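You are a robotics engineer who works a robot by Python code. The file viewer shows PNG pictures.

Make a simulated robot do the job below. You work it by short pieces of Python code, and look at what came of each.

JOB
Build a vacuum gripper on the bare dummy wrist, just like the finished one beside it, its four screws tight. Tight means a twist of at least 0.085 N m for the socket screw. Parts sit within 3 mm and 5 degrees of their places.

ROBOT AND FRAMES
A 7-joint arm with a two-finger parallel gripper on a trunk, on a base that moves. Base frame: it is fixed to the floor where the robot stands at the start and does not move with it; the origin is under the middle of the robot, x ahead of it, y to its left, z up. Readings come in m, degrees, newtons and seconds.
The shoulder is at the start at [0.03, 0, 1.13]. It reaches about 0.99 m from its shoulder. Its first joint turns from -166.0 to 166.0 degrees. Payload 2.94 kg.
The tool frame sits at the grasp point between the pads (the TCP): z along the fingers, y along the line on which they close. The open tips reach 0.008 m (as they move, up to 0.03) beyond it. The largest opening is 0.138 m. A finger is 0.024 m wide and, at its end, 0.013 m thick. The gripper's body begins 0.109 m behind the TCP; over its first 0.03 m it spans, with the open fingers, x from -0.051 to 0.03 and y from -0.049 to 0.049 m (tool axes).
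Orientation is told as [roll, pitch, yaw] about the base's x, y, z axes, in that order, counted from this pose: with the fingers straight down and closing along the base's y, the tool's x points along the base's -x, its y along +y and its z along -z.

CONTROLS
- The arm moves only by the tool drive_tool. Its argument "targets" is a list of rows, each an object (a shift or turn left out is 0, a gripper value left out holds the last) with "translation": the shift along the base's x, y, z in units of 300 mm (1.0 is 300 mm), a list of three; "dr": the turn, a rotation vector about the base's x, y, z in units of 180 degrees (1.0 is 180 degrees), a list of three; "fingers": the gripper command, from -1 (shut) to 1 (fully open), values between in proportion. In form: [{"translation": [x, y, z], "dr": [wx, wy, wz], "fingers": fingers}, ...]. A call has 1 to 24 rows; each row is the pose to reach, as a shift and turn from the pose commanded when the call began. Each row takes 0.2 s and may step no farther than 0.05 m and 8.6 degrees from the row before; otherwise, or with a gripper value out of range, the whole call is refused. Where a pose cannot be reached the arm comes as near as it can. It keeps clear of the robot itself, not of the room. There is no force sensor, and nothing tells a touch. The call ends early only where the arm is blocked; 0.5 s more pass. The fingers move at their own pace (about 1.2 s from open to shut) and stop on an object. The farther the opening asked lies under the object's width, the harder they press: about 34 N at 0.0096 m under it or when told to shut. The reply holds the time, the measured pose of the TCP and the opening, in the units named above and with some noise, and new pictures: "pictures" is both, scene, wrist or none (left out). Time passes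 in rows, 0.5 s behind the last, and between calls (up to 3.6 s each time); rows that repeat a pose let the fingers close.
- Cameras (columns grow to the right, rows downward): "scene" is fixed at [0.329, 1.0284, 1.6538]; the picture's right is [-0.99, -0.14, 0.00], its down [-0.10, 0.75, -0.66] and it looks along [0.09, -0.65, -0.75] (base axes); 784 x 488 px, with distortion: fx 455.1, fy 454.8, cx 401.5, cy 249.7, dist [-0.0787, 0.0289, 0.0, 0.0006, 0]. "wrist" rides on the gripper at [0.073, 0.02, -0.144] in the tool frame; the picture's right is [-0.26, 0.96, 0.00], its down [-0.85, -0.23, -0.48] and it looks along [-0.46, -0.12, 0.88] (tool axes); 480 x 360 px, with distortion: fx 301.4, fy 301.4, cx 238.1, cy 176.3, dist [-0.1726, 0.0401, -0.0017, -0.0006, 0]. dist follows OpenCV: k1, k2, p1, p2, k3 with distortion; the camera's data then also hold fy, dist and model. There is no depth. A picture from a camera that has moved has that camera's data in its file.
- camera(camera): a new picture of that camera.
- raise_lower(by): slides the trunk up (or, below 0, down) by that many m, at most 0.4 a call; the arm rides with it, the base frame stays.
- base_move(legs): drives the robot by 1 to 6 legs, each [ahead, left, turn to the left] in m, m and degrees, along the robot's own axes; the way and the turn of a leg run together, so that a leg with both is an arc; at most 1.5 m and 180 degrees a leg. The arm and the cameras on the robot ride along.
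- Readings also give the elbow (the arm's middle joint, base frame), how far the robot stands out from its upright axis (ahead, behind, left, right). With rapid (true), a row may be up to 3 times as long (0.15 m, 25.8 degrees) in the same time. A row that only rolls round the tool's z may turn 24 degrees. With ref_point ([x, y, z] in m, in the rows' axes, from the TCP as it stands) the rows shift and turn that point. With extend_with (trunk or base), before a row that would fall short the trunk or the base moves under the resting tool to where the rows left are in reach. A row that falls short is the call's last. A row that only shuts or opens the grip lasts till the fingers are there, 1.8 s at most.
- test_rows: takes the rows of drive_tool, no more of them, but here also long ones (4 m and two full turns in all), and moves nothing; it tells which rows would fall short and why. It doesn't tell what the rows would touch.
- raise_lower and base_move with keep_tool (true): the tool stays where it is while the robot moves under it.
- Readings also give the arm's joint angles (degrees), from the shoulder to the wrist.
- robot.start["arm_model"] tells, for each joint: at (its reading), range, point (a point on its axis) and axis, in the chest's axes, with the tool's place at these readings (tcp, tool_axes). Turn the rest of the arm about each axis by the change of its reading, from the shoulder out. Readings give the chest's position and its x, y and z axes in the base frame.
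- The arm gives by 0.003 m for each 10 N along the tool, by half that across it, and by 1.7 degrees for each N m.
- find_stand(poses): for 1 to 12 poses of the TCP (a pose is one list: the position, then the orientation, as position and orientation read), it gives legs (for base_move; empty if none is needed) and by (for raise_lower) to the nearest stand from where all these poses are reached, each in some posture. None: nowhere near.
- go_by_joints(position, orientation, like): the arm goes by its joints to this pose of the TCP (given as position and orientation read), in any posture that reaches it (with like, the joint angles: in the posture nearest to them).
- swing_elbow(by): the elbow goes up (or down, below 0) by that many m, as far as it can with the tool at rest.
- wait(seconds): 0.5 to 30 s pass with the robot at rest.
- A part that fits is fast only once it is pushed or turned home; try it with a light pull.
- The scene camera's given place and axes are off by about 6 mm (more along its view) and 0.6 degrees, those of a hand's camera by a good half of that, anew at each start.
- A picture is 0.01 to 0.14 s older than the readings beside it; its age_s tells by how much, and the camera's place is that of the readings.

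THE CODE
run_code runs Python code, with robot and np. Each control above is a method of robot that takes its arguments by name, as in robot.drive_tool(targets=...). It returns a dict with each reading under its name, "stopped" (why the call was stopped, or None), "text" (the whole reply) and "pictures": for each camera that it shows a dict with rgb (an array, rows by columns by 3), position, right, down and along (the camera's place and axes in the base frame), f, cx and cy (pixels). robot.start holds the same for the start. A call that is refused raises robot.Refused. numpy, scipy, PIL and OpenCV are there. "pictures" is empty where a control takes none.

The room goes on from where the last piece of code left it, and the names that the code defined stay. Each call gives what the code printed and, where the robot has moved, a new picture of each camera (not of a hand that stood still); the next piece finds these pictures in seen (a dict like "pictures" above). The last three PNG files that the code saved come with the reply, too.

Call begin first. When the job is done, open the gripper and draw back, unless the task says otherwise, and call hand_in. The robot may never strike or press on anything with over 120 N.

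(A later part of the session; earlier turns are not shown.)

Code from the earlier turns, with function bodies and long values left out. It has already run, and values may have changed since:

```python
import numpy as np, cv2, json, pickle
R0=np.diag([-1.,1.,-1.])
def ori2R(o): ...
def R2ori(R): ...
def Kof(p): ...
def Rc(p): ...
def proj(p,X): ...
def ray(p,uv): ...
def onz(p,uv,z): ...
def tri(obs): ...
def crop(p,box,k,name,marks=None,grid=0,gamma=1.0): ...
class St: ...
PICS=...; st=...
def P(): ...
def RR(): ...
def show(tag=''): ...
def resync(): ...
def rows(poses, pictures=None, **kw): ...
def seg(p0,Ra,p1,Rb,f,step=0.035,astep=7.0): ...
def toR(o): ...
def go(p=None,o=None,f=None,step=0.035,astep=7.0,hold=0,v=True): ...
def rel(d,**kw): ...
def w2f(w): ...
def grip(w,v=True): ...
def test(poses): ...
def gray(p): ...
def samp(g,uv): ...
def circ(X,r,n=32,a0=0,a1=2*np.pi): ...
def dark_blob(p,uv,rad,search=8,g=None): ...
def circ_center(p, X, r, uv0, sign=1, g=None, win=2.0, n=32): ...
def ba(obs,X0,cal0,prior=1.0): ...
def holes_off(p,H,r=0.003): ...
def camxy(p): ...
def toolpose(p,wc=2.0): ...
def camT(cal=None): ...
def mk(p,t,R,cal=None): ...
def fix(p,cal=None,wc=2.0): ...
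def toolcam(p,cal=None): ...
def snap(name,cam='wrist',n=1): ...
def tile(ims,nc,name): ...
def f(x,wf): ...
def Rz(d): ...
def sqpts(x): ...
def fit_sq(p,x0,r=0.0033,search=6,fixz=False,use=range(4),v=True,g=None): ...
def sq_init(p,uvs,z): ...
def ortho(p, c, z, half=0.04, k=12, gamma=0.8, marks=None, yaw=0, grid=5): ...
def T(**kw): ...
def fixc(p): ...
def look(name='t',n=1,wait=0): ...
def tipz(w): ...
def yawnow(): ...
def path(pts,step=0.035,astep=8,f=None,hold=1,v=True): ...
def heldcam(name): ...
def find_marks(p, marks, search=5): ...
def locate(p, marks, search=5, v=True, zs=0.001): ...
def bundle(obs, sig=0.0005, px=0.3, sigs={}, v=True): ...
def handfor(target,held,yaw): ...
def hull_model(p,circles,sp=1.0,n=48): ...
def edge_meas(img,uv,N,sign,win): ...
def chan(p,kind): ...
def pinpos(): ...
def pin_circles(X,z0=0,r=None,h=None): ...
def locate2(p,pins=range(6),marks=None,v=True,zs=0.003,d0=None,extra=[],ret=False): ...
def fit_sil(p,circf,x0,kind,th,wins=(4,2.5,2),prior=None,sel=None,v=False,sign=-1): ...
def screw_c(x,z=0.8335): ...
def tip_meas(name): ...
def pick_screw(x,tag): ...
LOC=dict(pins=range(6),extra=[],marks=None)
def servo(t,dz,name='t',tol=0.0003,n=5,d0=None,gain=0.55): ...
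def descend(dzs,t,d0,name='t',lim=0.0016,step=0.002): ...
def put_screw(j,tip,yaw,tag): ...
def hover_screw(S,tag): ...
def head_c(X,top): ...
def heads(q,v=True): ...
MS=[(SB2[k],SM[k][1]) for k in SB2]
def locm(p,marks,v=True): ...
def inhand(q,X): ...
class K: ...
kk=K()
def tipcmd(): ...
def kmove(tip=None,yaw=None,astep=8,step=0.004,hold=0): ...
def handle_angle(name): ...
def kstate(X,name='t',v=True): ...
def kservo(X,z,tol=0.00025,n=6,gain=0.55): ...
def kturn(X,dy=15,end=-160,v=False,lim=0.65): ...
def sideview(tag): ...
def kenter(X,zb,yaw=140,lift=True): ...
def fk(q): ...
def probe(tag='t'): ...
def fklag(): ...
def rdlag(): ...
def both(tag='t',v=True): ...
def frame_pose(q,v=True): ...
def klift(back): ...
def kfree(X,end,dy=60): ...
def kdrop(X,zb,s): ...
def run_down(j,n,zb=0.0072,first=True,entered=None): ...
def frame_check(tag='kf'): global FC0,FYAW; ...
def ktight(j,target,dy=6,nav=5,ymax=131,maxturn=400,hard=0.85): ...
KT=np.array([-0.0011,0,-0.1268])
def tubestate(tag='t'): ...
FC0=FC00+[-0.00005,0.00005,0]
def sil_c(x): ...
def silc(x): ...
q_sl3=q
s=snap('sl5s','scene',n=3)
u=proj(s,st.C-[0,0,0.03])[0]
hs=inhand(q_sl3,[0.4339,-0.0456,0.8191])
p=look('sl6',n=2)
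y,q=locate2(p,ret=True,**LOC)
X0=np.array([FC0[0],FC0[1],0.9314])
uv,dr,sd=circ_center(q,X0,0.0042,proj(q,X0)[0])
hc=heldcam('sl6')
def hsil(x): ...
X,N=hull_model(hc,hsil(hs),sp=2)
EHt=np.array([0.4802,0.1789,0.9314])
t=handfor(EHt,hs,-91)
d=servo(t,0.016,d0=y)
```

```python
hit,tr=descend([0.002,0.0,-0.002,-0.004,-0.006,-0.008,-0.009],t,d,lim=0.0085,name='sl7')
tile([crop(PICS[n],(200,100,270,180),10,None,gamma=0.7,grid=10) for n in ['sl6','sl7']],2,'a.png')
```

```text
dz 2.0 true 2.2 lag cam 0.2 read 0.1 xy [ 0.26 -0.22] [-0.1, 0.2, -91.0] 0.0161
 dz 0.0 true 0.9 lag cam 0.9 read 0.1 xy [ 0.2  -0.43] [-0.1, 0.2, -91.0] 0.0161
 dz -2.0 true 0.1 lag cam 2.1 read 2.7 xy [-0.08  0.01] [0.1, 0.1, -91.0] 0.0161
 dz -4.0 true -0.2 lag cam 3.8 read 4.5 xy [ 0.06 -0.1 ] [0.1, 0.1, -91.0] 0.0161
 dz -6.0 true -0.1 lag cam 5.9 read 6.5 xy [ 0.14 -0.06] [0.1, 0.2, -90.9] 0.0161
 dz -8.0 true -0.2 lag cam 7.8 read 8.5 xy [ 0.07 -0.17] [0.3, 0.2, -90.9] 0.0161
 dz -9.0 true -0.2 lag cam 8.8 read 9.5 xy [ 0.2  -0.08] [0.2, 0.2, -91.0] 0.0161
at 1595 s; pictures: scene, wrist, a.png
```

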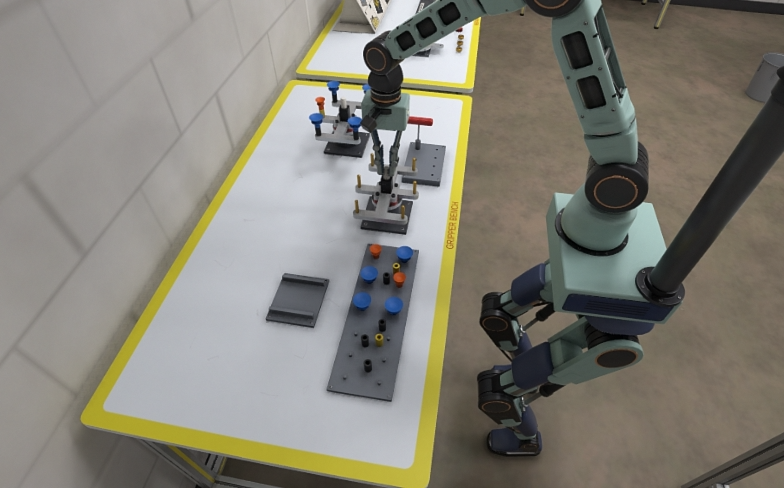

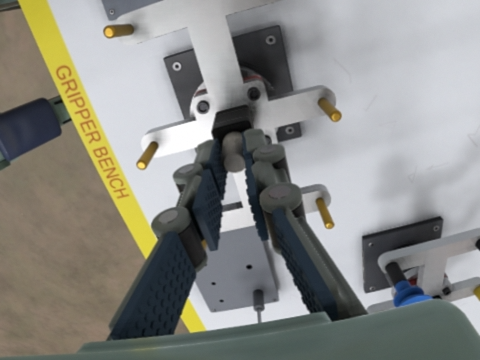

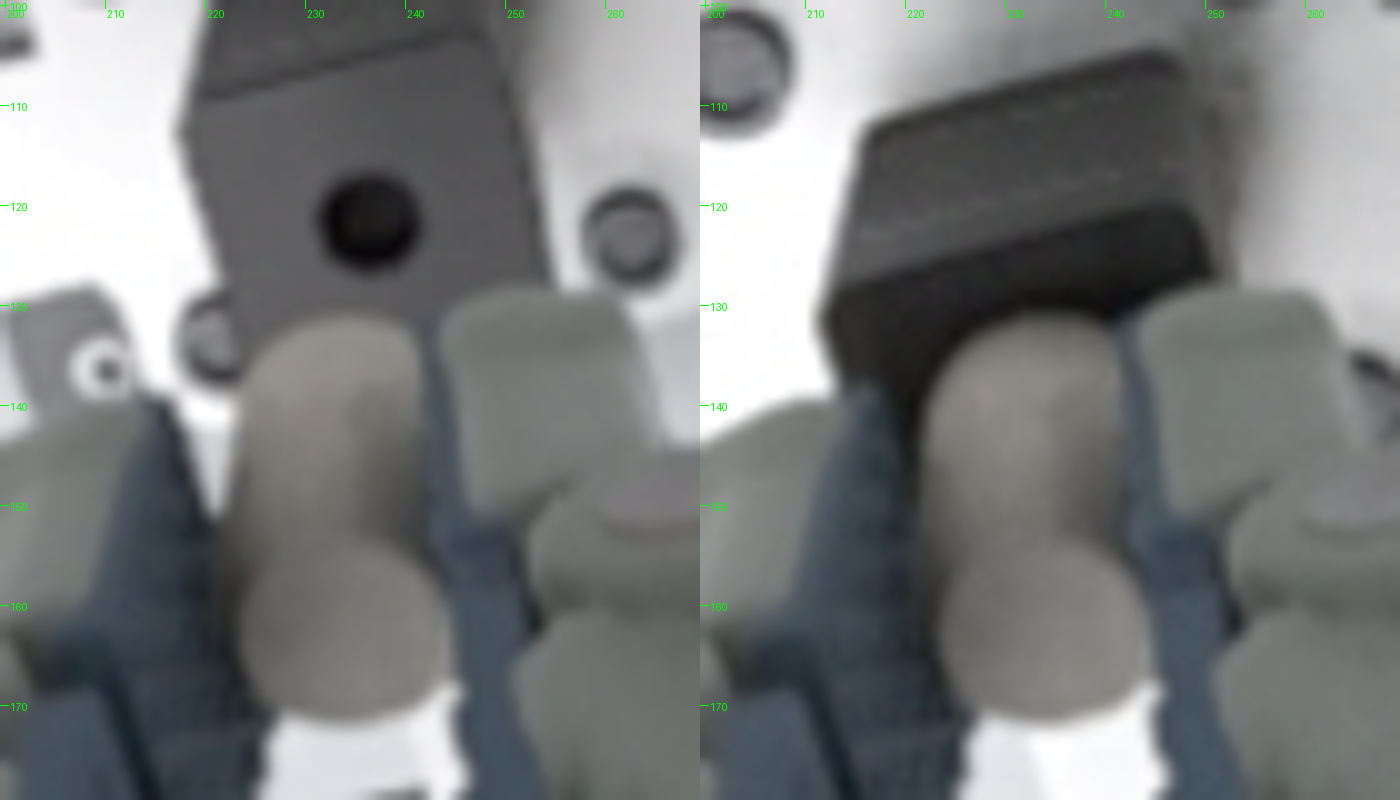

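```python
hit,tr=descend([-0.004,0.0,0.001,0.0016,0.0022],t,d,lim=0.02,name='sl8',step=0.003)
```

```text
dz -4.0 true -0.1 lag cam 3.9 read 4.5 xy [ 0.29 -0.06] [0.1, 0.1, -90.9] 0.0161
 dz 0.0 true -0.2 lag cam -0.2 read 0.5 xy [ 0.38 -0.1 ] [0.0, 0.2, -91.0] 0.0161
 dz 1.0 true -0.2 lag cam -1.2 read -0.5 xy [ 0.37 -0.17] [0.0, 0.2, -91.0] 0.0161
 dz 1.6 true -0.2 lag cam -1.8 read -1.0 xy [ 0.41 -0.07] [0.1, 0.2, -90.9] 0.0161
 dz 2.2 true 3.6 lag cam 1.4 read 1.6 xy [ 0.17 -0.27] [0.1, 0.2, -91.0] 0.0161
at 1597 s; pictures: scene, wrist
```

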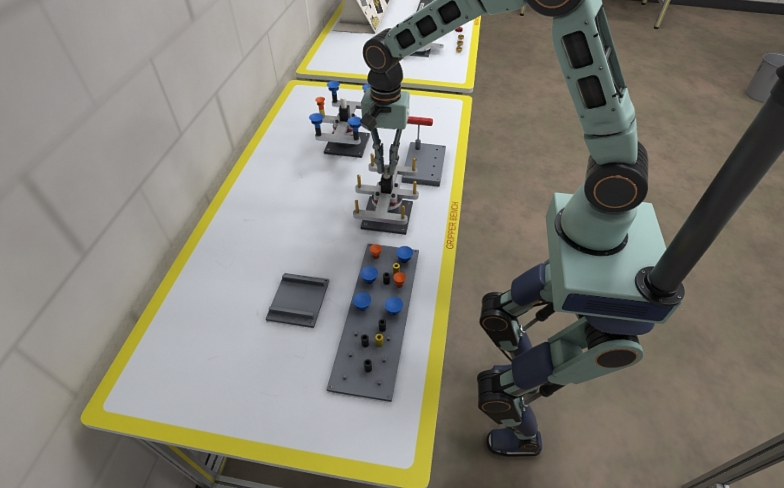

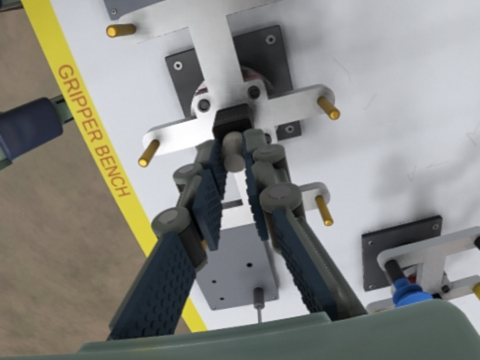

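```python
p=look('sl8',n=2); y,q=locate2(p,ret=True,**LOC)
y7,q7=locate2(fixc('sl7'),ret=True,zs=0.01,d0=[0,0,0.008],**LOC)
ims=[ortho(qq,FC0,0.9314,half=0.025,k=14,gamma=0.6) for qq in (q7,q)]
tile(ims+[crop(PICS[n],(200,95,270,145),10,None,gamma=0.6,grid=10) for n in ['sl7','sl8']],2,'a.png')
```

```text
loc2 bolts 3 sil 5 d mm [-0.22  0.25  0.69] deg [ 0.05 -0.23 -0.02] medres 0.23
loc2 bolts 4 sil 5 d mm [-0.18  0.43  8.17] deg [ 0.03 -0.37  0.01] medres 0.25
at 1597 s; pictures: a.png
```

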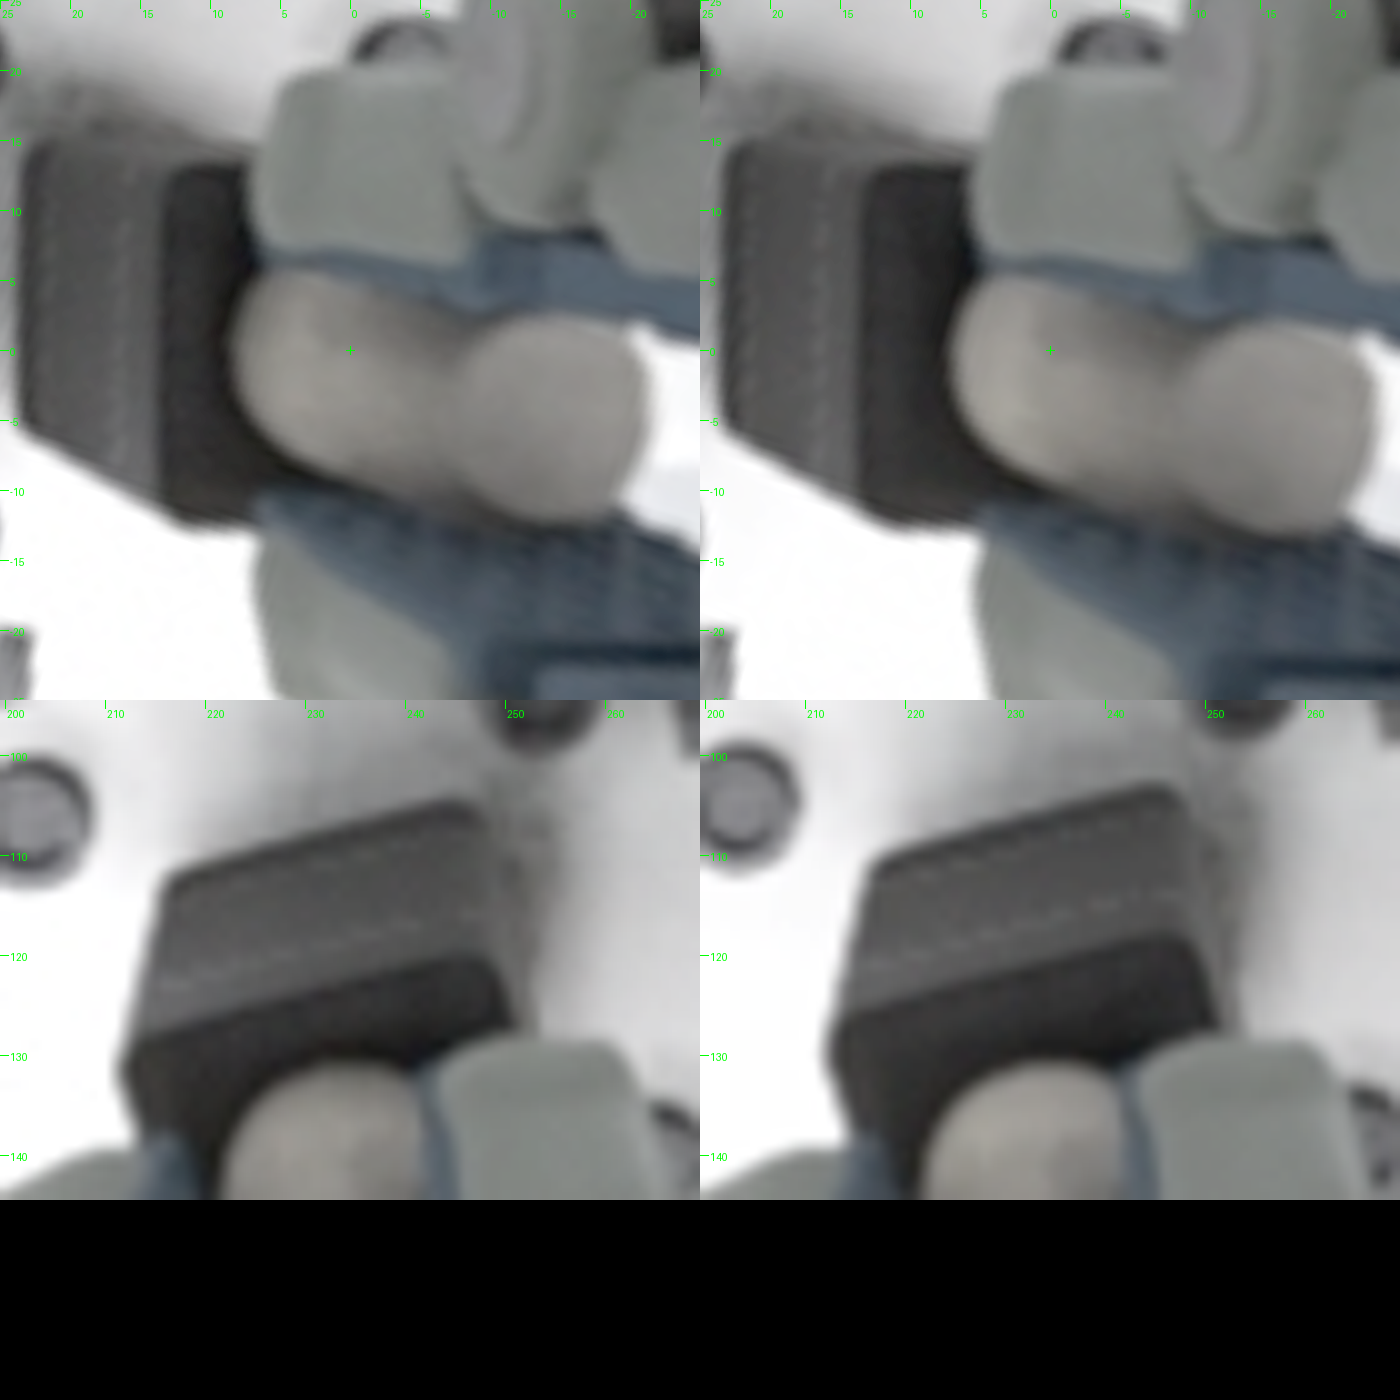

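```python
print('light touch')
hit,tr=descend([0.0,-0.0015],t,d,lim=0.02,step=0.003)
hit,tr=descend([0.0,0.0006,0.0012,0.0016,0.002,0.0026],t,d,lim=0.02,step=0.003)
print('firm push')
hit,tr=descend([0.0,-0.005,-0.010],t,d,lim=0.02,step=0.003)
hit,tr=descend([-0.004,0.0,0.0006,0.0012,0.0016],t,d,lim=0.02,step=0.003)
```

```text
light touch
 dz 0.0 true 0.5 lag cam 0.5 read 0.4 xy [ 0.39 -0.58] [0.0, 0.2, -91.0] 0.0161
 dz -1.5 true -0.4 lag cam 1.1 read 1.7 xy [-0.01 -0.21] [0.2, 0.4, -91.0] 0.0161
 dz 0.0 true 0.2 lag cam 0.2 read 0.8 xy [ 0.19 -0.15] [0.0, 0.3, -91.0] 0.0161
 dz 0.6 true 0.5 lag cam -0.1 read 0.4 xy [ 0.22 -0.15] [0.1, 0.3, -91.0] 0.0161
 dz 1.2 true 1.5 lag cam 0.3 read -0.1 xy [ 0.23 -0.26] [0.1, 0.3, -91.0] 0.0161
 dz 1.6 true 1.6 lag cam -0.0 read -0.5 xy [ 0.28 -0.2 ] [0.0, 0.3, -91.0] 0.0161
 dz 2.0 true 2.4 lag cam 0.4 read 0.0 xy [0.19 0.21] [0.1, 0.2, -91.0] 0.0161
 dz 2.6 true 2.5 lag cam -0.1 read -0.6 xy [0.18 0.24] [0.1, 0.2, -91.0] 0.0161
firm push
 dz 0.0 true 0.7 lag cam 0.7 read -0.5 xy [0.32 0.13] [0.0, 0.3, -91.0] 0.0161
 dz -5.0 true -0.5 lag cam 4.5 read 3.0 xy [0.26 0.15] [0.2, 0.2, -91.1] 0.0161
 dz -10.0 true -0.6 lag cam 9.4 read 7.9 xy [0.17 0.15] [0.3, 0.1, -91.1] 0.0161
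 dz -4.0 true -0.5 lag cam 3.5 read 2.0 xy [0.31 0.02] [0.2, 0.2, -91.1] 0.0161
 dz 0.0 true -0.4 lag cam -0.4 read -1.9 xy [0.06 0.1 ] [0.1, 0.2, -91.0] 0.0161
 dz 0.6 true 0.4 lag cam -0.2 read 0.7 xy [ 0.09 -0.02] [0.1, 0.2, -91.1] 0.0161
 dz 1.2 true 1.5 lag cam 0.3 read -0.4 xy [0.15 0.01] [0.1, 0.2, -91.1] 0.0161
 dz 1.6 true 1.7 lag cam 0.1 read -0.8 xy [ 0.17 -0.02] [0.1, 0.2, -91.1] 0.0161
at 1605 s; pictures: scene, wrist
```

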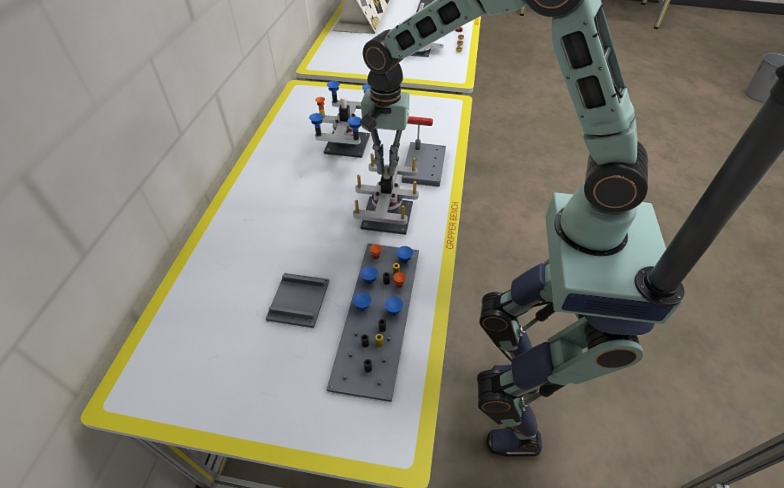

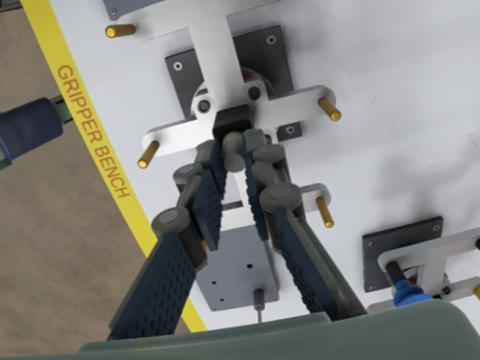

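```python
def topedge(name):
    # image row of the held body's lower rim (moves when the part slips in the fingers)
    g=gray(PICS[name]); c=g[120:142,231:237].mean(1); G=np.clip(np.gradient(c),0,None)**2; k=G.argmax(); s=slice(max(k-2,0),k+3)
    return 120+(G[s]*np.arange(len(c))[s]).sum()/G[s].sum()
print('ref',topedge('sl7'),topedge('sl8'))
hit,tr=descend([0.0,-0.001,0.0],t,d,lim=0.02,step=0.003)
for w in [0.022,0.0165,0.016,0.0155]:
    grip(w,v=False); rows([(st.C,st.CR,st.f)]*2); print(w,st.r['opening'])
look('t'); print('edge',topedge('t'))
hit,tr=descend([0.005],t,d,lim=0.02,step=0.002); print('edge after lift',topedge('t'))
```

```text
ref 131.8280295630713 131.39153433137363
 dz 0.0 true 0.8 lag cam 0.8 read 0.7 xy [ 0.18 -0.02] [0.0, 0.3, -91.1] 0.0161
 dz -1.0 true -0.1 lag cam 0.9 read 0.8 xy [ 0.19 -0.02] [0.0, 0.3, -91.1] 0.0161
 dz 0.0 true 0.7 lag cam 0.7 read 0.2 xy [ 0.17 -0.11] [0.1, 0.3, -91.1] 0.0161
0.022 0.0215
0.0165 0.0162
0.016 0.0162
0.0155 0.0161
edge 131.2770707541938
 dz 5.0 true 5.3 lag cam 0.3 read 1.0 xy [ 0.47 -0.01] [0.1, 0.3, -91.1] 0.0161
edge after lift 130.50098140050298
at 1612 s; pictures: scene, wrist
```

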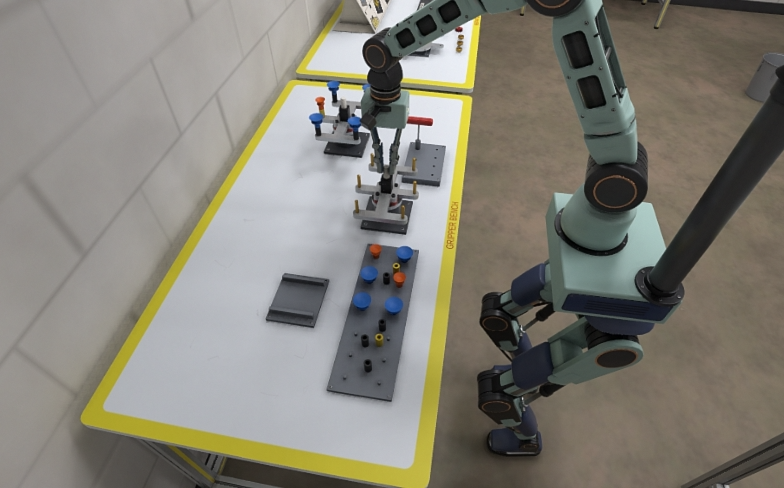

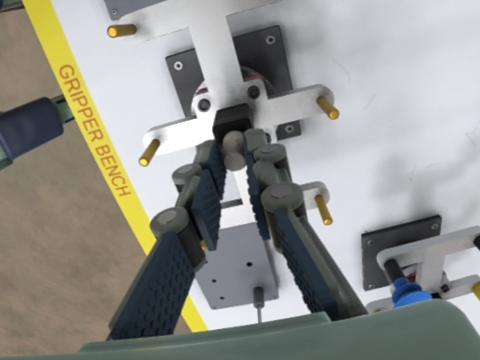

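```python
def lighttest(w=0.0163,lift=0.005):
    grip(0.022,v=False); grip(w,v=False); rows([(st.C,st.CR,st.f)]*2)
    look('t',n=2); e0=topedge('t'); print('open',st.r['opening'])
    descend([lift],t,d,lim=0.02,step=0.002); look('t',n=2); e1=topedge('t'); print('edge %.2f -> %.2f  (stays put: -2.8)'%(e0,e1))
hit,tr=descend([0.001,0.0],t,d,lim=0.02,step=0.002)
grip(0.022,v=False); grip(0.0,v=False); rows([(st.C,st.CR,st.f)]*2)
hit,tr=descend([-0.005,-0.010],t,d,lim=0.02,step=0.003); rows([(st.C,st.CR,st.f)]*3)
hit,tr=descend([-0.004,-0.001],t,d,lim=0.02,step=0.003)
lighttest(lift=0.0045)
```

```text
dz 1.0 true 1.8 lag cam 0.8 read 1.2 xy [ 0.35 -0.08] [0.1, 0.3, -91.1] 0.0161
 dz 0.0 true 1.6 lag cam 1.6 read 1.9 xy [ 0.3  -0.11] [0.1, 0.3, -91.1] 0.0161
 dz -5.0 true 0.6 lag cam 5.6 read 6.7 xy [ 0.19 -0.2 ] [0.4, 0.2, -91.0] 0.0163
 dz -10.0 true 0.6 lag cam 10.6 read 11.7 xy [ 0.32 -0.18] [0.4, 0.1, -91.0] 0.0163
 dz -4.0 true 0.6 lag cam 4.6 read 5.7 xy [ 0.38 -0.21] [0.1, 0.0, -91.0] 0.0163
 dz -1.0 true 0.6 lag cam 1.6 read 2.7 xy [ 0.4 -0.2] [0.1, 0.0, -91.0] 0.0163
open 0.0168
 dz 4.5 true 4.9 lag cam 0.4 read 0.3 xy [0.25 0.09] [0.1, 0.0, -91.0] 0.0168
edge 131.80 -> 129.24  (stays put: -2.8)
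at 1621 s; pictures: scene, wrist
```

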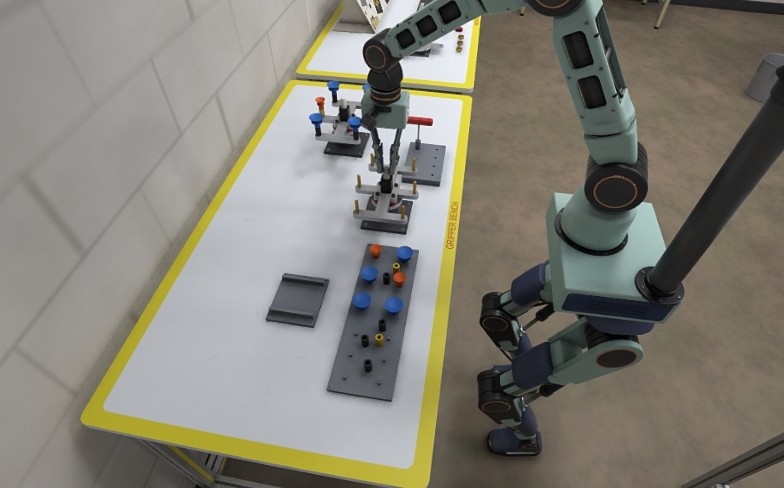

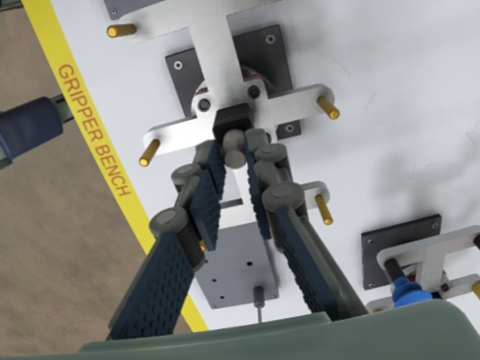

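```python
def lighttest(w,lift=0.0055):
    grip(0.022,v=False); go([st.C[0],st.C[1],t[2]+0.0005-d[2]],step=0.003,v=False); grip(w,v=False); rows([(st.C,st.CR,st.f)]*2)
    look('t',n=2); e0=topedge('t'); o=st.r['opening']
    descend([lift],t,d,lim=0.02,step=0.002); look('t',n=2); e1=topedge('t'); print('w',w,'open',o,st.r['opening'],'edge %.2f -> %.2f  (stays put: -2.8)'%(e0,e1))
    return e1-e0
for w in [0.0158,0.0154,0.0150]:
    if lighttest(w)>-1.6: break
```

```text
dz 5.5 true 6.3 lag cam 0.8 read 0.3 xy [ 0.45 -0.38] [0.1, 0.0, -91.0] 0.0161
w 0.0158 open 0.0161 0.0161 edge 130.38 -> 129.26  (stays put: -2.8)
at 1625 s; pictures: scene, wrist
```

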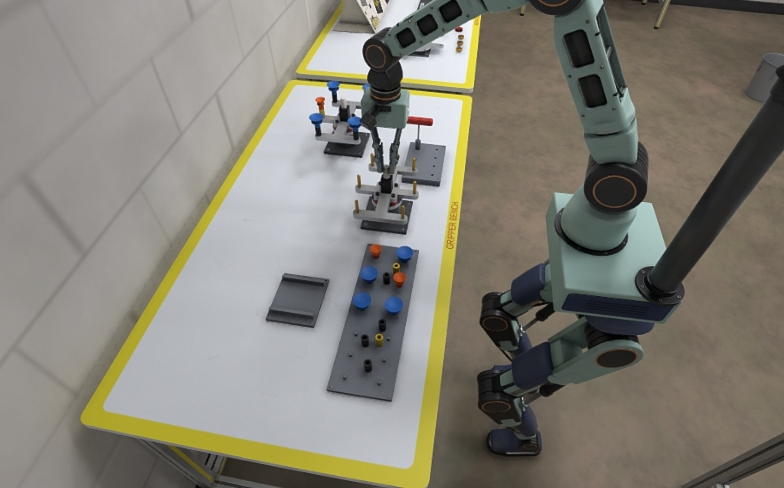

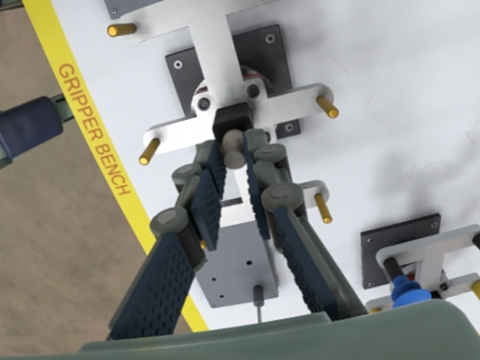

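```python
def silz(name='t',v=True):
    p=look(name,n=2); y,q=locate2(p,ret=True,v=False,zs=0.006,**LOC); img=gray(q); out=[]
    for sgn,z,r,sg in ((1,0.9314,0.008,1),(-1,0.9614,0.0075,-1)):
        u=-q['down']*[1,1,0]; u=u/np.linalg.norm(u)*sgn; a0=np.arctan2(u[1],u[0])
        X=circ([EHt[0],EHt[1],z],r,9,a0-0.45,a0+0.45); uv=proj(q,X); N=uv-proj(q,[EHt[0],EHt[1],z]); N/=np.linalg.norm(N,axis=1,keepdims=True)
        m,s=edge_meas(img,uv,N,-sg,5); J=((proj(q,X+[0,0,0.001])-uv)*N).sum(1)
        out.append(np.median(((m-uv)*N).sum(1)/J))
    if v: print('hand dz %.1f  silencer dz (low rim, top rim) %.2f %.2f'%((q['t'][2]-t[2])*1000,*out),'open',st.r['opening'])
    return out
silz('u0')
grip(0.022,v=False); rows([(st.C,st.CR,st.f)]*2); silz('u1')
tile([crop(PICS[n],(200,100,270,180),10,None,gamma=0.7,grid=10) for n in ['u0','u1']],2,'a.png')
```

```text
hand dz 6.3  silencer dz (low rim, top rim) 3.51 1.48 open 0.0161
hand dz 6.1  silencer dz (low rim, top rim) 0.54 -1.85 open 0.0218
at 1626 s; pictures: scene, wrist, a.png
```

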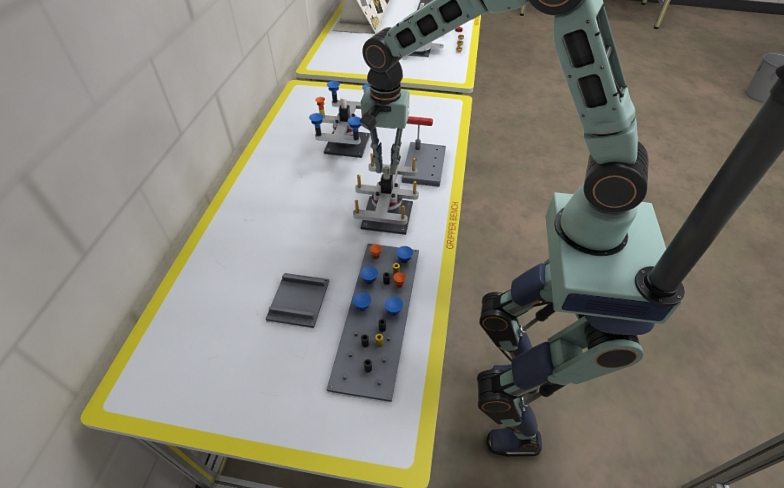

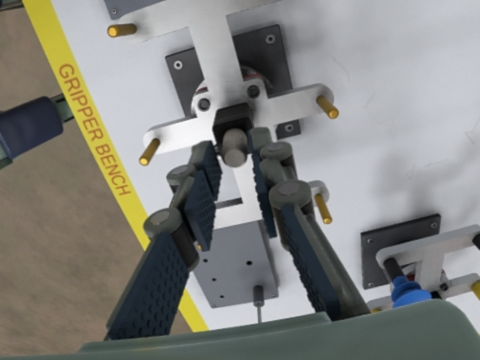

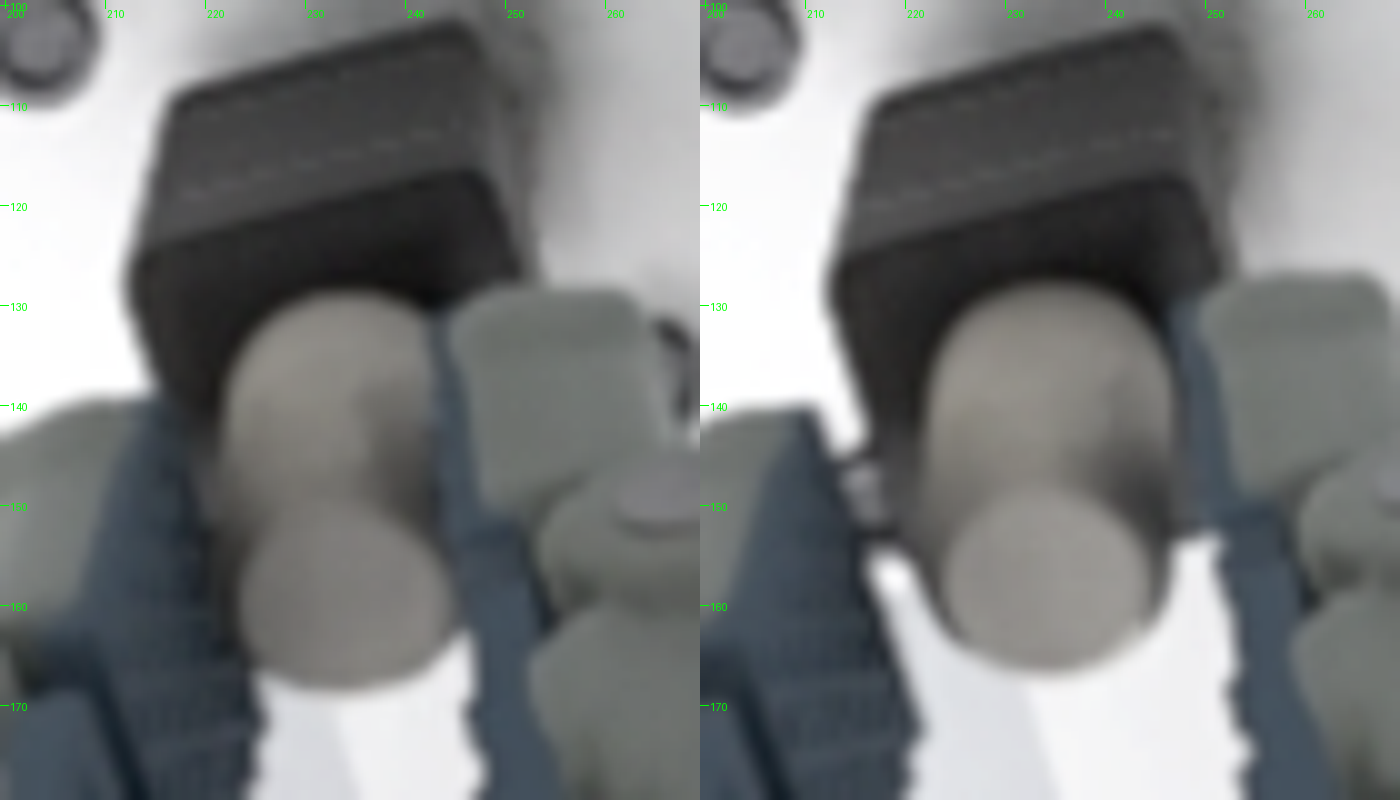

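```python
print('KT was',KT); KTkey=KT.copy()
KT=np.array([0.0001,KTkey[1]*0.5+0.0003,-0.0451]); kk.yaw=yawnow(); kk.d=None; kk.ha0=0
def sstate(X,v=True,name='t'):
    p=look(name); y,q=locate2(p,v=False,ret=True,d0=kk.d,zs=0.005,**LOC); kk.d=y[:3]
    tip=q['t']+q['Rt']@R0@KT; yawlag=(R2ori(q['Rt'])[2]-kk.yaw+180)%360-180; e=tip-X; lag=tip-tipcmd()
    if v: print('yaw %6.1f xy %5.2f %5.2f z %5.2f | lag %5.2f %5.2f z %5.2f | yawlag %.2f read %.1f open %.1f q7 %.0f'%(kk.yaw,*(e*1000),*(lag*1000),yawlag,(st.r['orientation'][2]-kk.yaw+180)%360-180,st.r['opening']*1000,st.r['joint angles'][6]))
    return dict(e=e,lag=lag,yawlag=yawlag,open=st.r['opening'])
grip(0.028,v=False)
kmove(EHt+[0,0,0.005],140)
kmove(EHt+[0,0,0.0005],step=0.002)
for i in range(5):
    s=sstate(EHt); e=s['e']*[1,1,0]
    if np.linalg.norm(e)<0.0003: break
    kmove(tipcmd()-e*0.6)
grip(0.020,v=False); grip(0.009,v=False); rows([(st.C,st.CR,st.f)]*2); s=sstate(EHt)
kmove(tipcmd()-[0,0,0.003],step=0.0015); s=sstate(EHt)
for i in range(20):
    kmove(None,kk.yaw-(7.5 if i<4 else 15)); s=sstate(EHt)
    if s['yawlag']>0.45 or s['lag'][2]<0.0008: break
```

```text
KT was [-0.0011  0.     -0.1268]
yaw  140.0 xy -0.30 -0.26 z  0.00 | lag -0.30 -0.26 z -0.50 | yawlag 0.06 read 0.1 open 28.1 q7 -138
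yaw  140.0 xy -0.59  0.77 z -0.07 | lag -0.77  0.62 z -0.57 | yawlag 0.06 read 0.1 open 28.1 q7 -138
yaw  140.0 xy -0.36 -0.19 z  0.01 | lag -0.90  0.12 z -0.49 | yawlag 0.03 read 0.1 open 28.1 q7 -138
yaw  140.0 xy  0.80 -0.09 z -0.00 | lag  0.05  0.11 z -0.50 | yawlag 0.06 read 0.1 open 28.1 q7 -138
yaw  140.0 xy -0.65  0.75 z -0.10 | lag -0.92  0.89 z -0.60 | yawlag 0.07 read 0.1 open 28.1 q7 -138
yaw  140.0 xy  0.08  0.06 z  0.23 | lag -0.58  0.65 z -0.27 | yawlag 0.06 read 0.1 open 15.8 q7 -138
yaw  140.0 xy -0.12 -0.19 z  0.13 | lag -0.78  0.40 z  2.63 | yawlag 0.05 read 0.1 open 15.8 q7 -138
yaw  132.5 xy -0.10 -0.31 z  0.08 | lag -0.76  0.28 z  2.58 | yawlag 0.42 read 0.3 open 15.8 q7 -132
yaw  125.0 xy -0.20 -0.32 z -0.11 | lag -0.86  0.27 z  2.39 | yawlag 0.46 read 0.4 open 15.8 q7 -125
at 1641 s; pictures: scene, wrist
```

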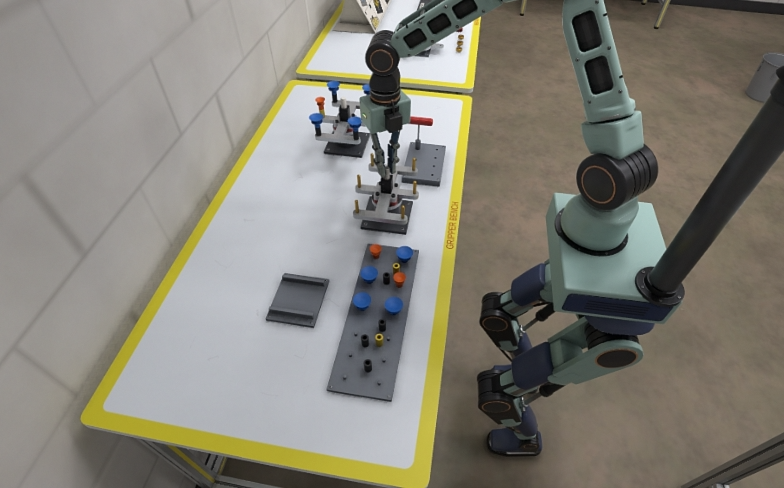

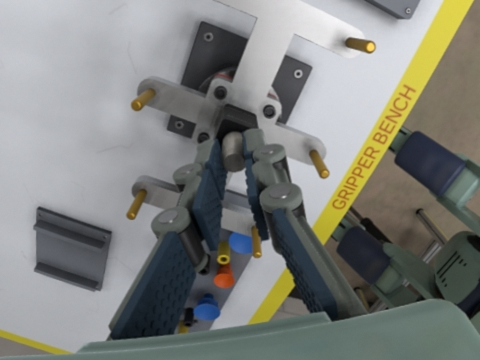

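```python
kmove(tipcmd()+[0,0,0.002],step=0.002); s=sstate(EHt)
grip(0.024,v=False); s=sstate(EHt)
for i in range(2):
    kmove(None,kk.yaw-7.5); s=sstate(EHt)
silz('u0')
grip(0.0152,v=False); rows([(st.C,st.CR,st.f)]*2); silz('u0')
kmove(tipcmd()+[0,0,0.006],step=0.002); silz('u1')
grip(0.024,v=False); rows([(st.C,st.CR,st.f)]*2); silz('u2')
```

```text
yaw  125.0 xy -0.24 -0.37 z -0.09 | lag -0.90  0.22 z  0.41 | yawlag 0.29 read 0.2 open 15.8 q7 -125
yaw  125.0 xy -0.25  0.32 z -0.91 | lag -0.91  0.91 z -0.41 | yawlag -0.19 read -0.2 open 23.8 q7 -125
yaw  117.5 xy -0.28  0.14 z -0.73 | lag -0.95  0.73 z -0.23 | yawlag 0.05 read 0.1 open 23.8 q7 -118
yaw  110.0 xy -0.36 -0.03 z -0.71 | lag -1.02  0.56 z -0.21 | yawlag 0.15 read 0.0 open 23.8 q7 -112
hand dz -0.7  silencer dz (low rim, top rim) -0.28 -1.27 open 0.0238
hand dz -0.5  silencer dz (low rim, top rim) 0.04 -1.48 open 0.0159
hand dz 5.6  silencer dz (low rim, top rim) 5.72 4.47 open 0.0159
hand dz 5.6  silencer dz (low rim, top rim) -0.56 -2.11 open 0.0238
at 1646 s; pictures: scene, wrist
```

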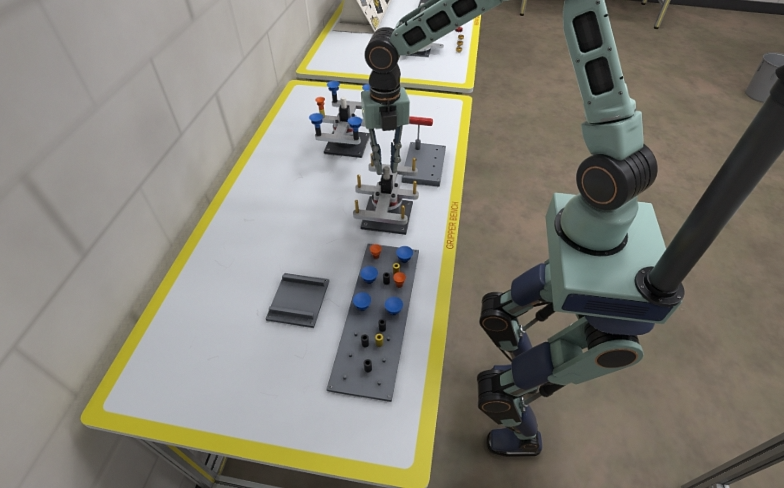

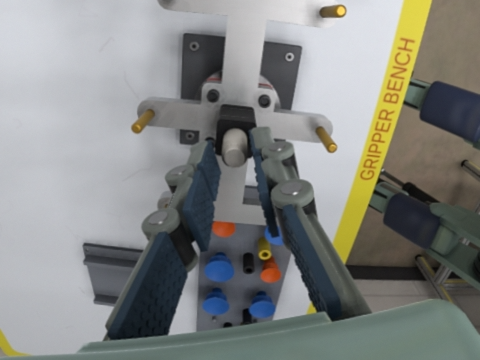

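```python
kmove(tipcmd()-[0,0,0.006],140,step=0.002); s=sstate(EHt)
grip(0.020,v=False); grip(0.008,v=False); rows([(st.C,st.CR,st.f)]*2); s=sstate(EHt)
print('lifted'); kmove(tipcmd()+[0,0,0.003],step=0.0015); s=sstate(EHt)
for i in range(4):
    kmove(None,kk.yaw-7.5); s=sstate(EHt)
print('seated lightly'); kmove(tipcmd()-[0,0,0.004],step=0.0015); s=sstate(EHt)
for i in range(4):
    kmove(None,kk.yaw-7.5); s=sstate(EHt)
print('10 N'); kmove(tipcmd()-[0,0,0.002],step=0.0015); s=sstate(EHt)
for i in range(4):
    kmove(None,kk.yaw-7.5); s=sstate(EHt)
    if s['yawlag']>0.6: break
```

```text
yaw  140.0 xy  0.52  0.11 z -0.46 | lag -0.15  0.70 z  0.04 | yawlag 0.06 read 0.1 open 23.8 q7 -138
yaw  140.0 xy  0.07 -0.08 z -0.44 | lag -0.59  0.51 z  0.06 | yawlag 0.13 read 0.2 open 16.0 q7 -138
lifted
yaw  140.0 xy  0.25 -0.05 z  2.91 | lag -0.41  0.54 z  0.41 | yawlag 0.17 read 0.2 open 16.0 q7 -139
yaw  132.5 xy  0.37  0.25 z  2.76 | lag -0.30  0.85 z  0.26 | yawlag 0.12 read -0.1 open 16.0 q7 -131
yaw  125.0 xy  0.29 -0.05 z  2.54 | lag -0.37  0.54 z  0.04 | yawlag 0.06 read -0.1 open 16.0 q7 -124
yaw  117.5 xy  0.25  0.23 z  2.50 | lag -0.41  0.82 z -0.00 | yawlag 0.15 read 0.1 open 16.0 q7 -118
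yaw  110.0 xy  0.24  0.20 z  2.62 | lag -0.42  0.79 z  0.12 | yawlag 0.17 read 0.1 open 16.0 q7 -112
seated lightly
yaw  110.0 xy  0.36  0.04 z -0.55 | lag -0.31  0.63 z  0.95 | yawlag 0.20 read 0.1 open 16.0 q7 -112
yaw  102.5 xy  0.25  0.23 z -0.56 | lag -0.41  0.82 z  0.94 | yawlag 0.15 read 0.2 open 16.0 q7 -105
yaw   95.0 xy  0.19  0.29 z -0.55 | lag -0.47  0.88 z  0.95 | yawlag 0.09 read 0.3 open 16.0 q7 -98
yaw   87.5 xy  0.12  0.22 z -0.51 | lag -0.54  0.81 z  0.99 | yawlag 0.00 read 0.1 open 16.0 q7 -92
yaw   80.0 xy  0.18  0.15 z -0.53 | lag -0.48  0.75 z  0.97 | yawlag 0.30 read 0.3 open 16.0 q7 -85
10 N
yaw   80.0 xy  0.18  0.18 z -0.58 | lag -0.48  0.77 z  2.92 | yawlag 0.21 read 0.3 open 16.0 q7 -85
yaw   72.5 xy  0.30  0.29 z -0.68 | lag -0.36  0.88 z  2.82 | yawlag 0.04 read 0.1 open 16.0 q7 -78
yaw   65.0 xy  0.27  0.27 z -0.70 | lag -0.40  0.86 z  2.80 | yawlag 0.28 read 0.3 open 16.0 q7 -72
yaw   57.5 xy  0.29  0.27 z -0.77 | lag -0.37  0.86 z  2.73 | yawlag 0.22 read 0.2 open 16.0 q7 -65
yaw   50.0 xy  0.39  0.16 z -0.91 | lag -0.27  0.75 z  2.59 | yawlag 0.10 read 0.2 open 16.0 q7 -58
at 1658 s; pictures: scene, wrist
```

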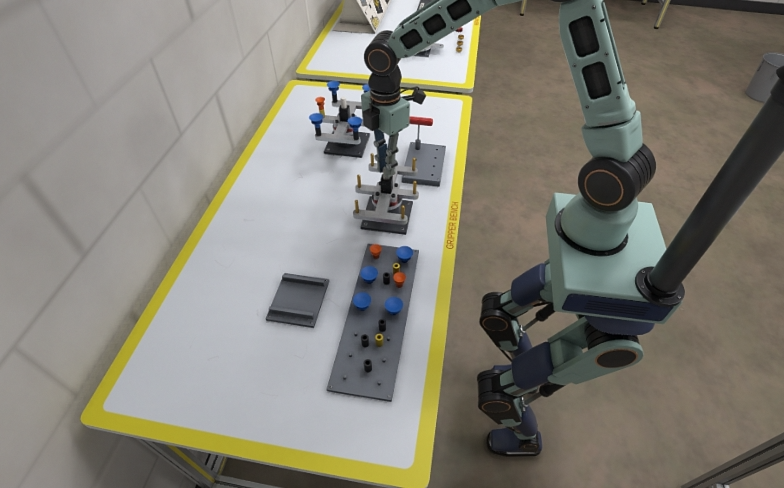

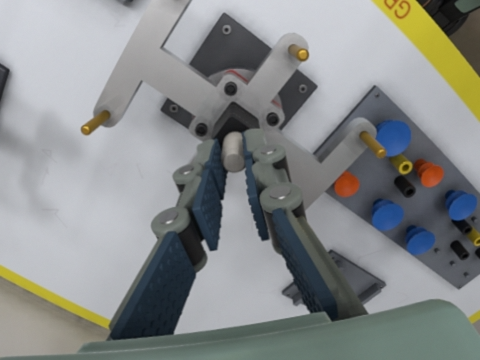

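```python
while kk.yaw>-159:
    kmove(None,max(kk.yaw-15,-160)); s=sstate(EHt)
    if s['yawlag']>0.6: break
```

```text
yaw   35.0 xy  0.34  0.13 z -0.84 | lag -0.32  0.72 z  2.66 | yawlag 0.26 read 0.2 open 16.0 q7 -45
yaw   20.0 xy  0.34  0.22 z -0.87 | lag -0.32  0.81 z  2.63 | yawlag 0.12 read 0.0 open 16.0 q7 -31
yaw    5.0 xy  0.36  0.04 z -0.81 | lag -0.30  0.63 z  2.69 | yawlag 0.19 read 0.1 open 16.0 q7 -18
yaw  -10.0 xy  0.23 -0.10 z -0.79 | lag -0.43  0.49 z  2.71 | yawlag 0.41 read 0.3 open 16.0 q7 -5
yaw  -25.0 xy  0.23 -0.24 z -0.78 | lag -0.43  0.35 z  2.72 | yawlag 0.45 read 0.2 open 16.0 q7 9
yaw  -40.0 xy  0.23 -0.30 z -0.95 | lag -0.44  0.29 z  2.55 | yawlag 0.19 read -0.1 open 16.0 q7 22
yaw  -55.0 xy  0.09 -0.28 z -0.92 | lag -0.57  0.31 z  2.58 | yawlag 0.27 read 0.0 open 16.0 q7 36
yaw  -70.0 xy  0.27 -0.42 z -1.03 | lag -0.39  0.17 z  2.47 | yawlag 0.32 read 0.1 open 16.0 q7 49
yaw  -85.0 xy -0.07 -0.17 z -0.62 | lag -0.73  0.42 z  2.88 | yawlag 0.13 read 0.1 open 16.0 q7 63
yaw -100.0 xy  0.07 -0.31 z -0.73 | lag -0.59  0.28 z  2.77 | yawlag 0.46 read 0.3 open 16.0 q7 77
yaw -115.0 xy  0.12 -0.28 z -0.57 | lag -0.55  0.31 z  2.93 | yawlag 0.21 read -0.1 open 16.0 q7 90
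yaw -130.0 xy -0.09 -0.16 z -0.60 | lag -0.75  0.43 z  2.90 | yawlag 0.02 read 0.0 open 16.0 q7 104
yaw -145.0 xy -0.05  0.02 z -0.64 | lag -0.71  0.61 z  2.86 | yawlag 0.20 read 0.2 open 16.0 q7 117
yaw -160.0 xy  0.10 -0.23 z -0.76 | lag -0.57  0.36 z  2.74 | yawlag 0.20 read 0.1 open 16.0 q7 131
at 1669 s; pictures: scene, wrist
```

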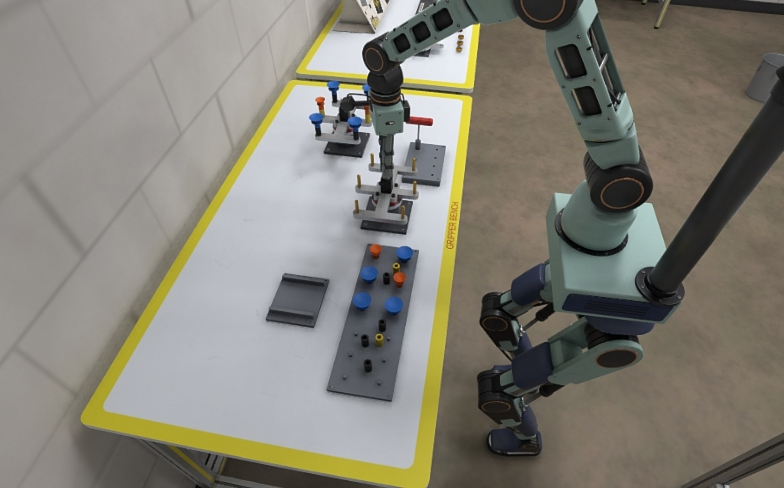

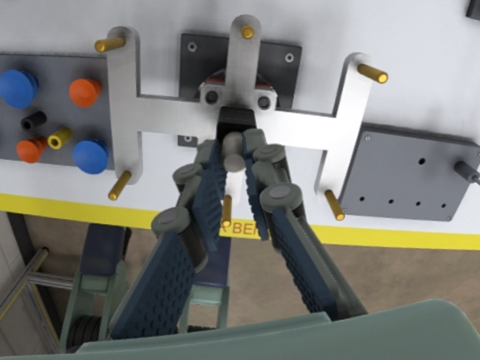

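```python
grip(0.0,v=False); rows([(st.C,st.CR,st.f)]*2)
def sz(z,step=0.003,hold=0):
    c=tipcmd(); kmove([c[0],c[1],EHt[2]+z],step=step,hold=hold); return sstate(EHt)
for z in [-0.007,-0.010,-0.012,-0.014]: s=sz(z)
silz('u0')
for z in [-0.007,-0.001,0.0,0.0008,0.0016]: 
    s=sz(z)
    if s['e'][2]>0.0005: break
```

```text
yaw -160.0 xy  0.18 -0.18 z -0.87 | lag -0.48  0.41 z  6.13 | yawlag -0.07 read -0.1 open 16.0 q7 131
yaw -160.0 xy  0.22 -0.21 z -0.91 | lag -0.45  0.38 z  9.09 | yawlag -0.08 read -0.1 open 16.0 q7 131
yaw -160.0 xy  0.36 -0.35 z -0.91 | lag -0.30  0.25 z 11.09 | yawlag -0.09 read -0.2 open 16.0 q7 130
yaw -160.0 xy  0.47 -0.41 z -0.99 | lag -0.19  0.18 z 13.01 | yawlag -0.11 read -0.2 open 16.0 q7 131
hand dz -8.9  silencer dz (low rim, top rim) -7.57 -0.74 open 0.016
yaw -160.0 xy  0.66 -0.39 z -0.98 | lag -0.00  0.20 z  6.02 | yawlag -0.18 read -0.2 open 16.0 q7 131
yaw -160.0 xy  0.65 -0.31 z -0.88 | lag -0.02  0.28 z  0.12 | yawlag -0.18 read -0.2 open 16.0 q7 131
yaw -160.0 xy  0.34 -0.13 z -0.03 | lag -0.32  0.46 z -0.03 | yawlag -0.11 read -0.1 open 16.0 q7 131
yaw -160.0 xy  0.37 -0.14 z  0.19 | lag -0.29  0.46 z -0.61 | yawlag -0.11 read -0.1 open 16.0 q7 131
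yaw -160.0 xy  0.39 -0.12 z  1.13 | lag -0.28  0.48 z -0.47 | yawlag -0.09 read -0.1 open 16.0 q7 131
at 1674 s; pictures: scene, wrist
```

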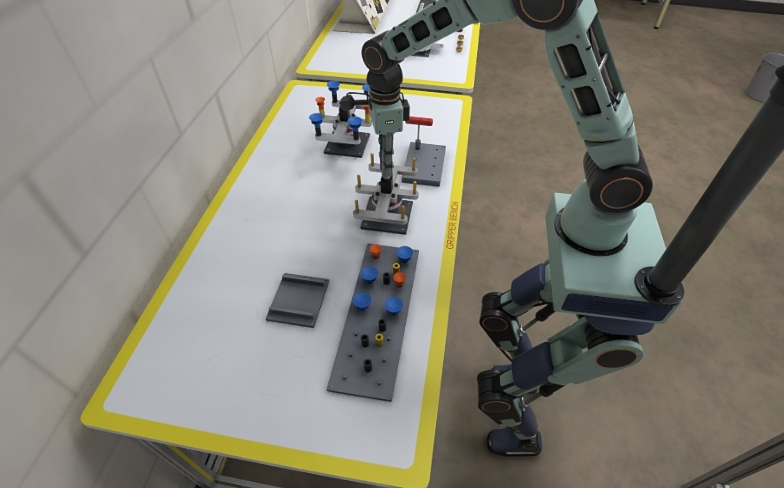

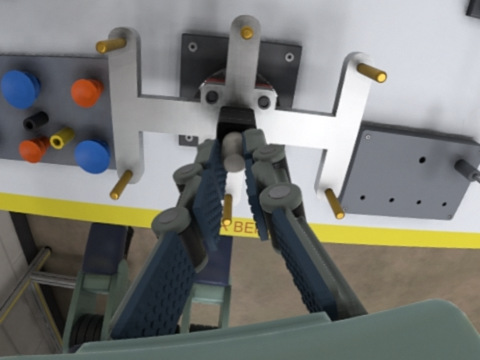

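```python
def pulltest(zs):
    out=[]
    for z in zs:
        c=tipcmd(); kmove([c[0],c[1],EHt[2]+z],step=0.003); s=sstate(EHt,v=False); out.append((z*1000,s['e'][2]*1000,(P()-st.C)[2]*1000))
    print(' '.join('%.1f:%.1f(%.1f)'%o for o in out))
sz(0.008); s=sz(0.018)
kmove(None,-91); 
for i in range(4):
    s=sstate(EHt); e=s['e']*[1,1,0]
    if np.linalg.norm(e)<0.0004: break
    kmove(tipcmd()-e*0.55)
pulltest([0.012,0.009,0.006,0.004,0.002,0.001,0,-0.001,-0.002,-0.004,-0.007,-0.010])
pulltest([-0.005,-0.002,-0.001,0,0.0005,0.001,0.0015,0.002,0.0025,0.003,0.0035,0.004])
```

```text
yaw -160.0 xy  0.50  0.37 z  8.60 | lag -0.16  0.96 z  0.60 | yawlag -0.09 read -0.1 open 16.0 q7 131
yaw -160.0 xy -0.09  0.13 z 17.98 | lag -0.75  0.72 z -0.02 | yawlag -0.12 read -0.1 open 16.0 q7 131
yaw  -91.0 xy  0.07  0.89 z 18.25 | lag -0.59  1.48 z  0.25 | yawlag -0.04 read -0.1 open 16.0 q7 68
yaw  -91.0 xy  0.78  0.76 z 18.23 | lag  0.16  1.84 z  0.23 | yawlag -0.14 read -0.1 open 16.0 q7 68
yaw  -91.0 xy -0.06 -0.35 z 18.21 | lag -0.26  1.15 z  0.21 | yawlag -0.15 read -0.2 open 16.0 q7 68
12.0:12.4(1.1) 9.0:9.1(-0.8) 6.0:6.1(0.2) 4.0:3.6(-1.8) 2.0:1.6(-0.9) 1.0:0.6(0.0) 0.0:-0.3(-0.1) -1.0:-0.6(0.6) -2.0:-0.6(1.6) -4.0:-0.6(3.6) -7.0:-0.6(6.6) -10.0:-0.6(9.6)
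-5.0:-0.6(4.6) -2.0:-0.6(1.6) -1.0:-0.6(0.6) 0.0:-0.6(-0.4) 0.5:-0.6(-0.9) 1.0:-0.6(-1.4) 1.5:-0.6(-1.9) 2.0:-0.6(-2.4) 2.5:2.9(0.0) 3.0:2.9(-0.5) 3.5:3.0(-0.9) 4.0:3.8(0.0)
at 1690 s; pictures: scene, wrist
```

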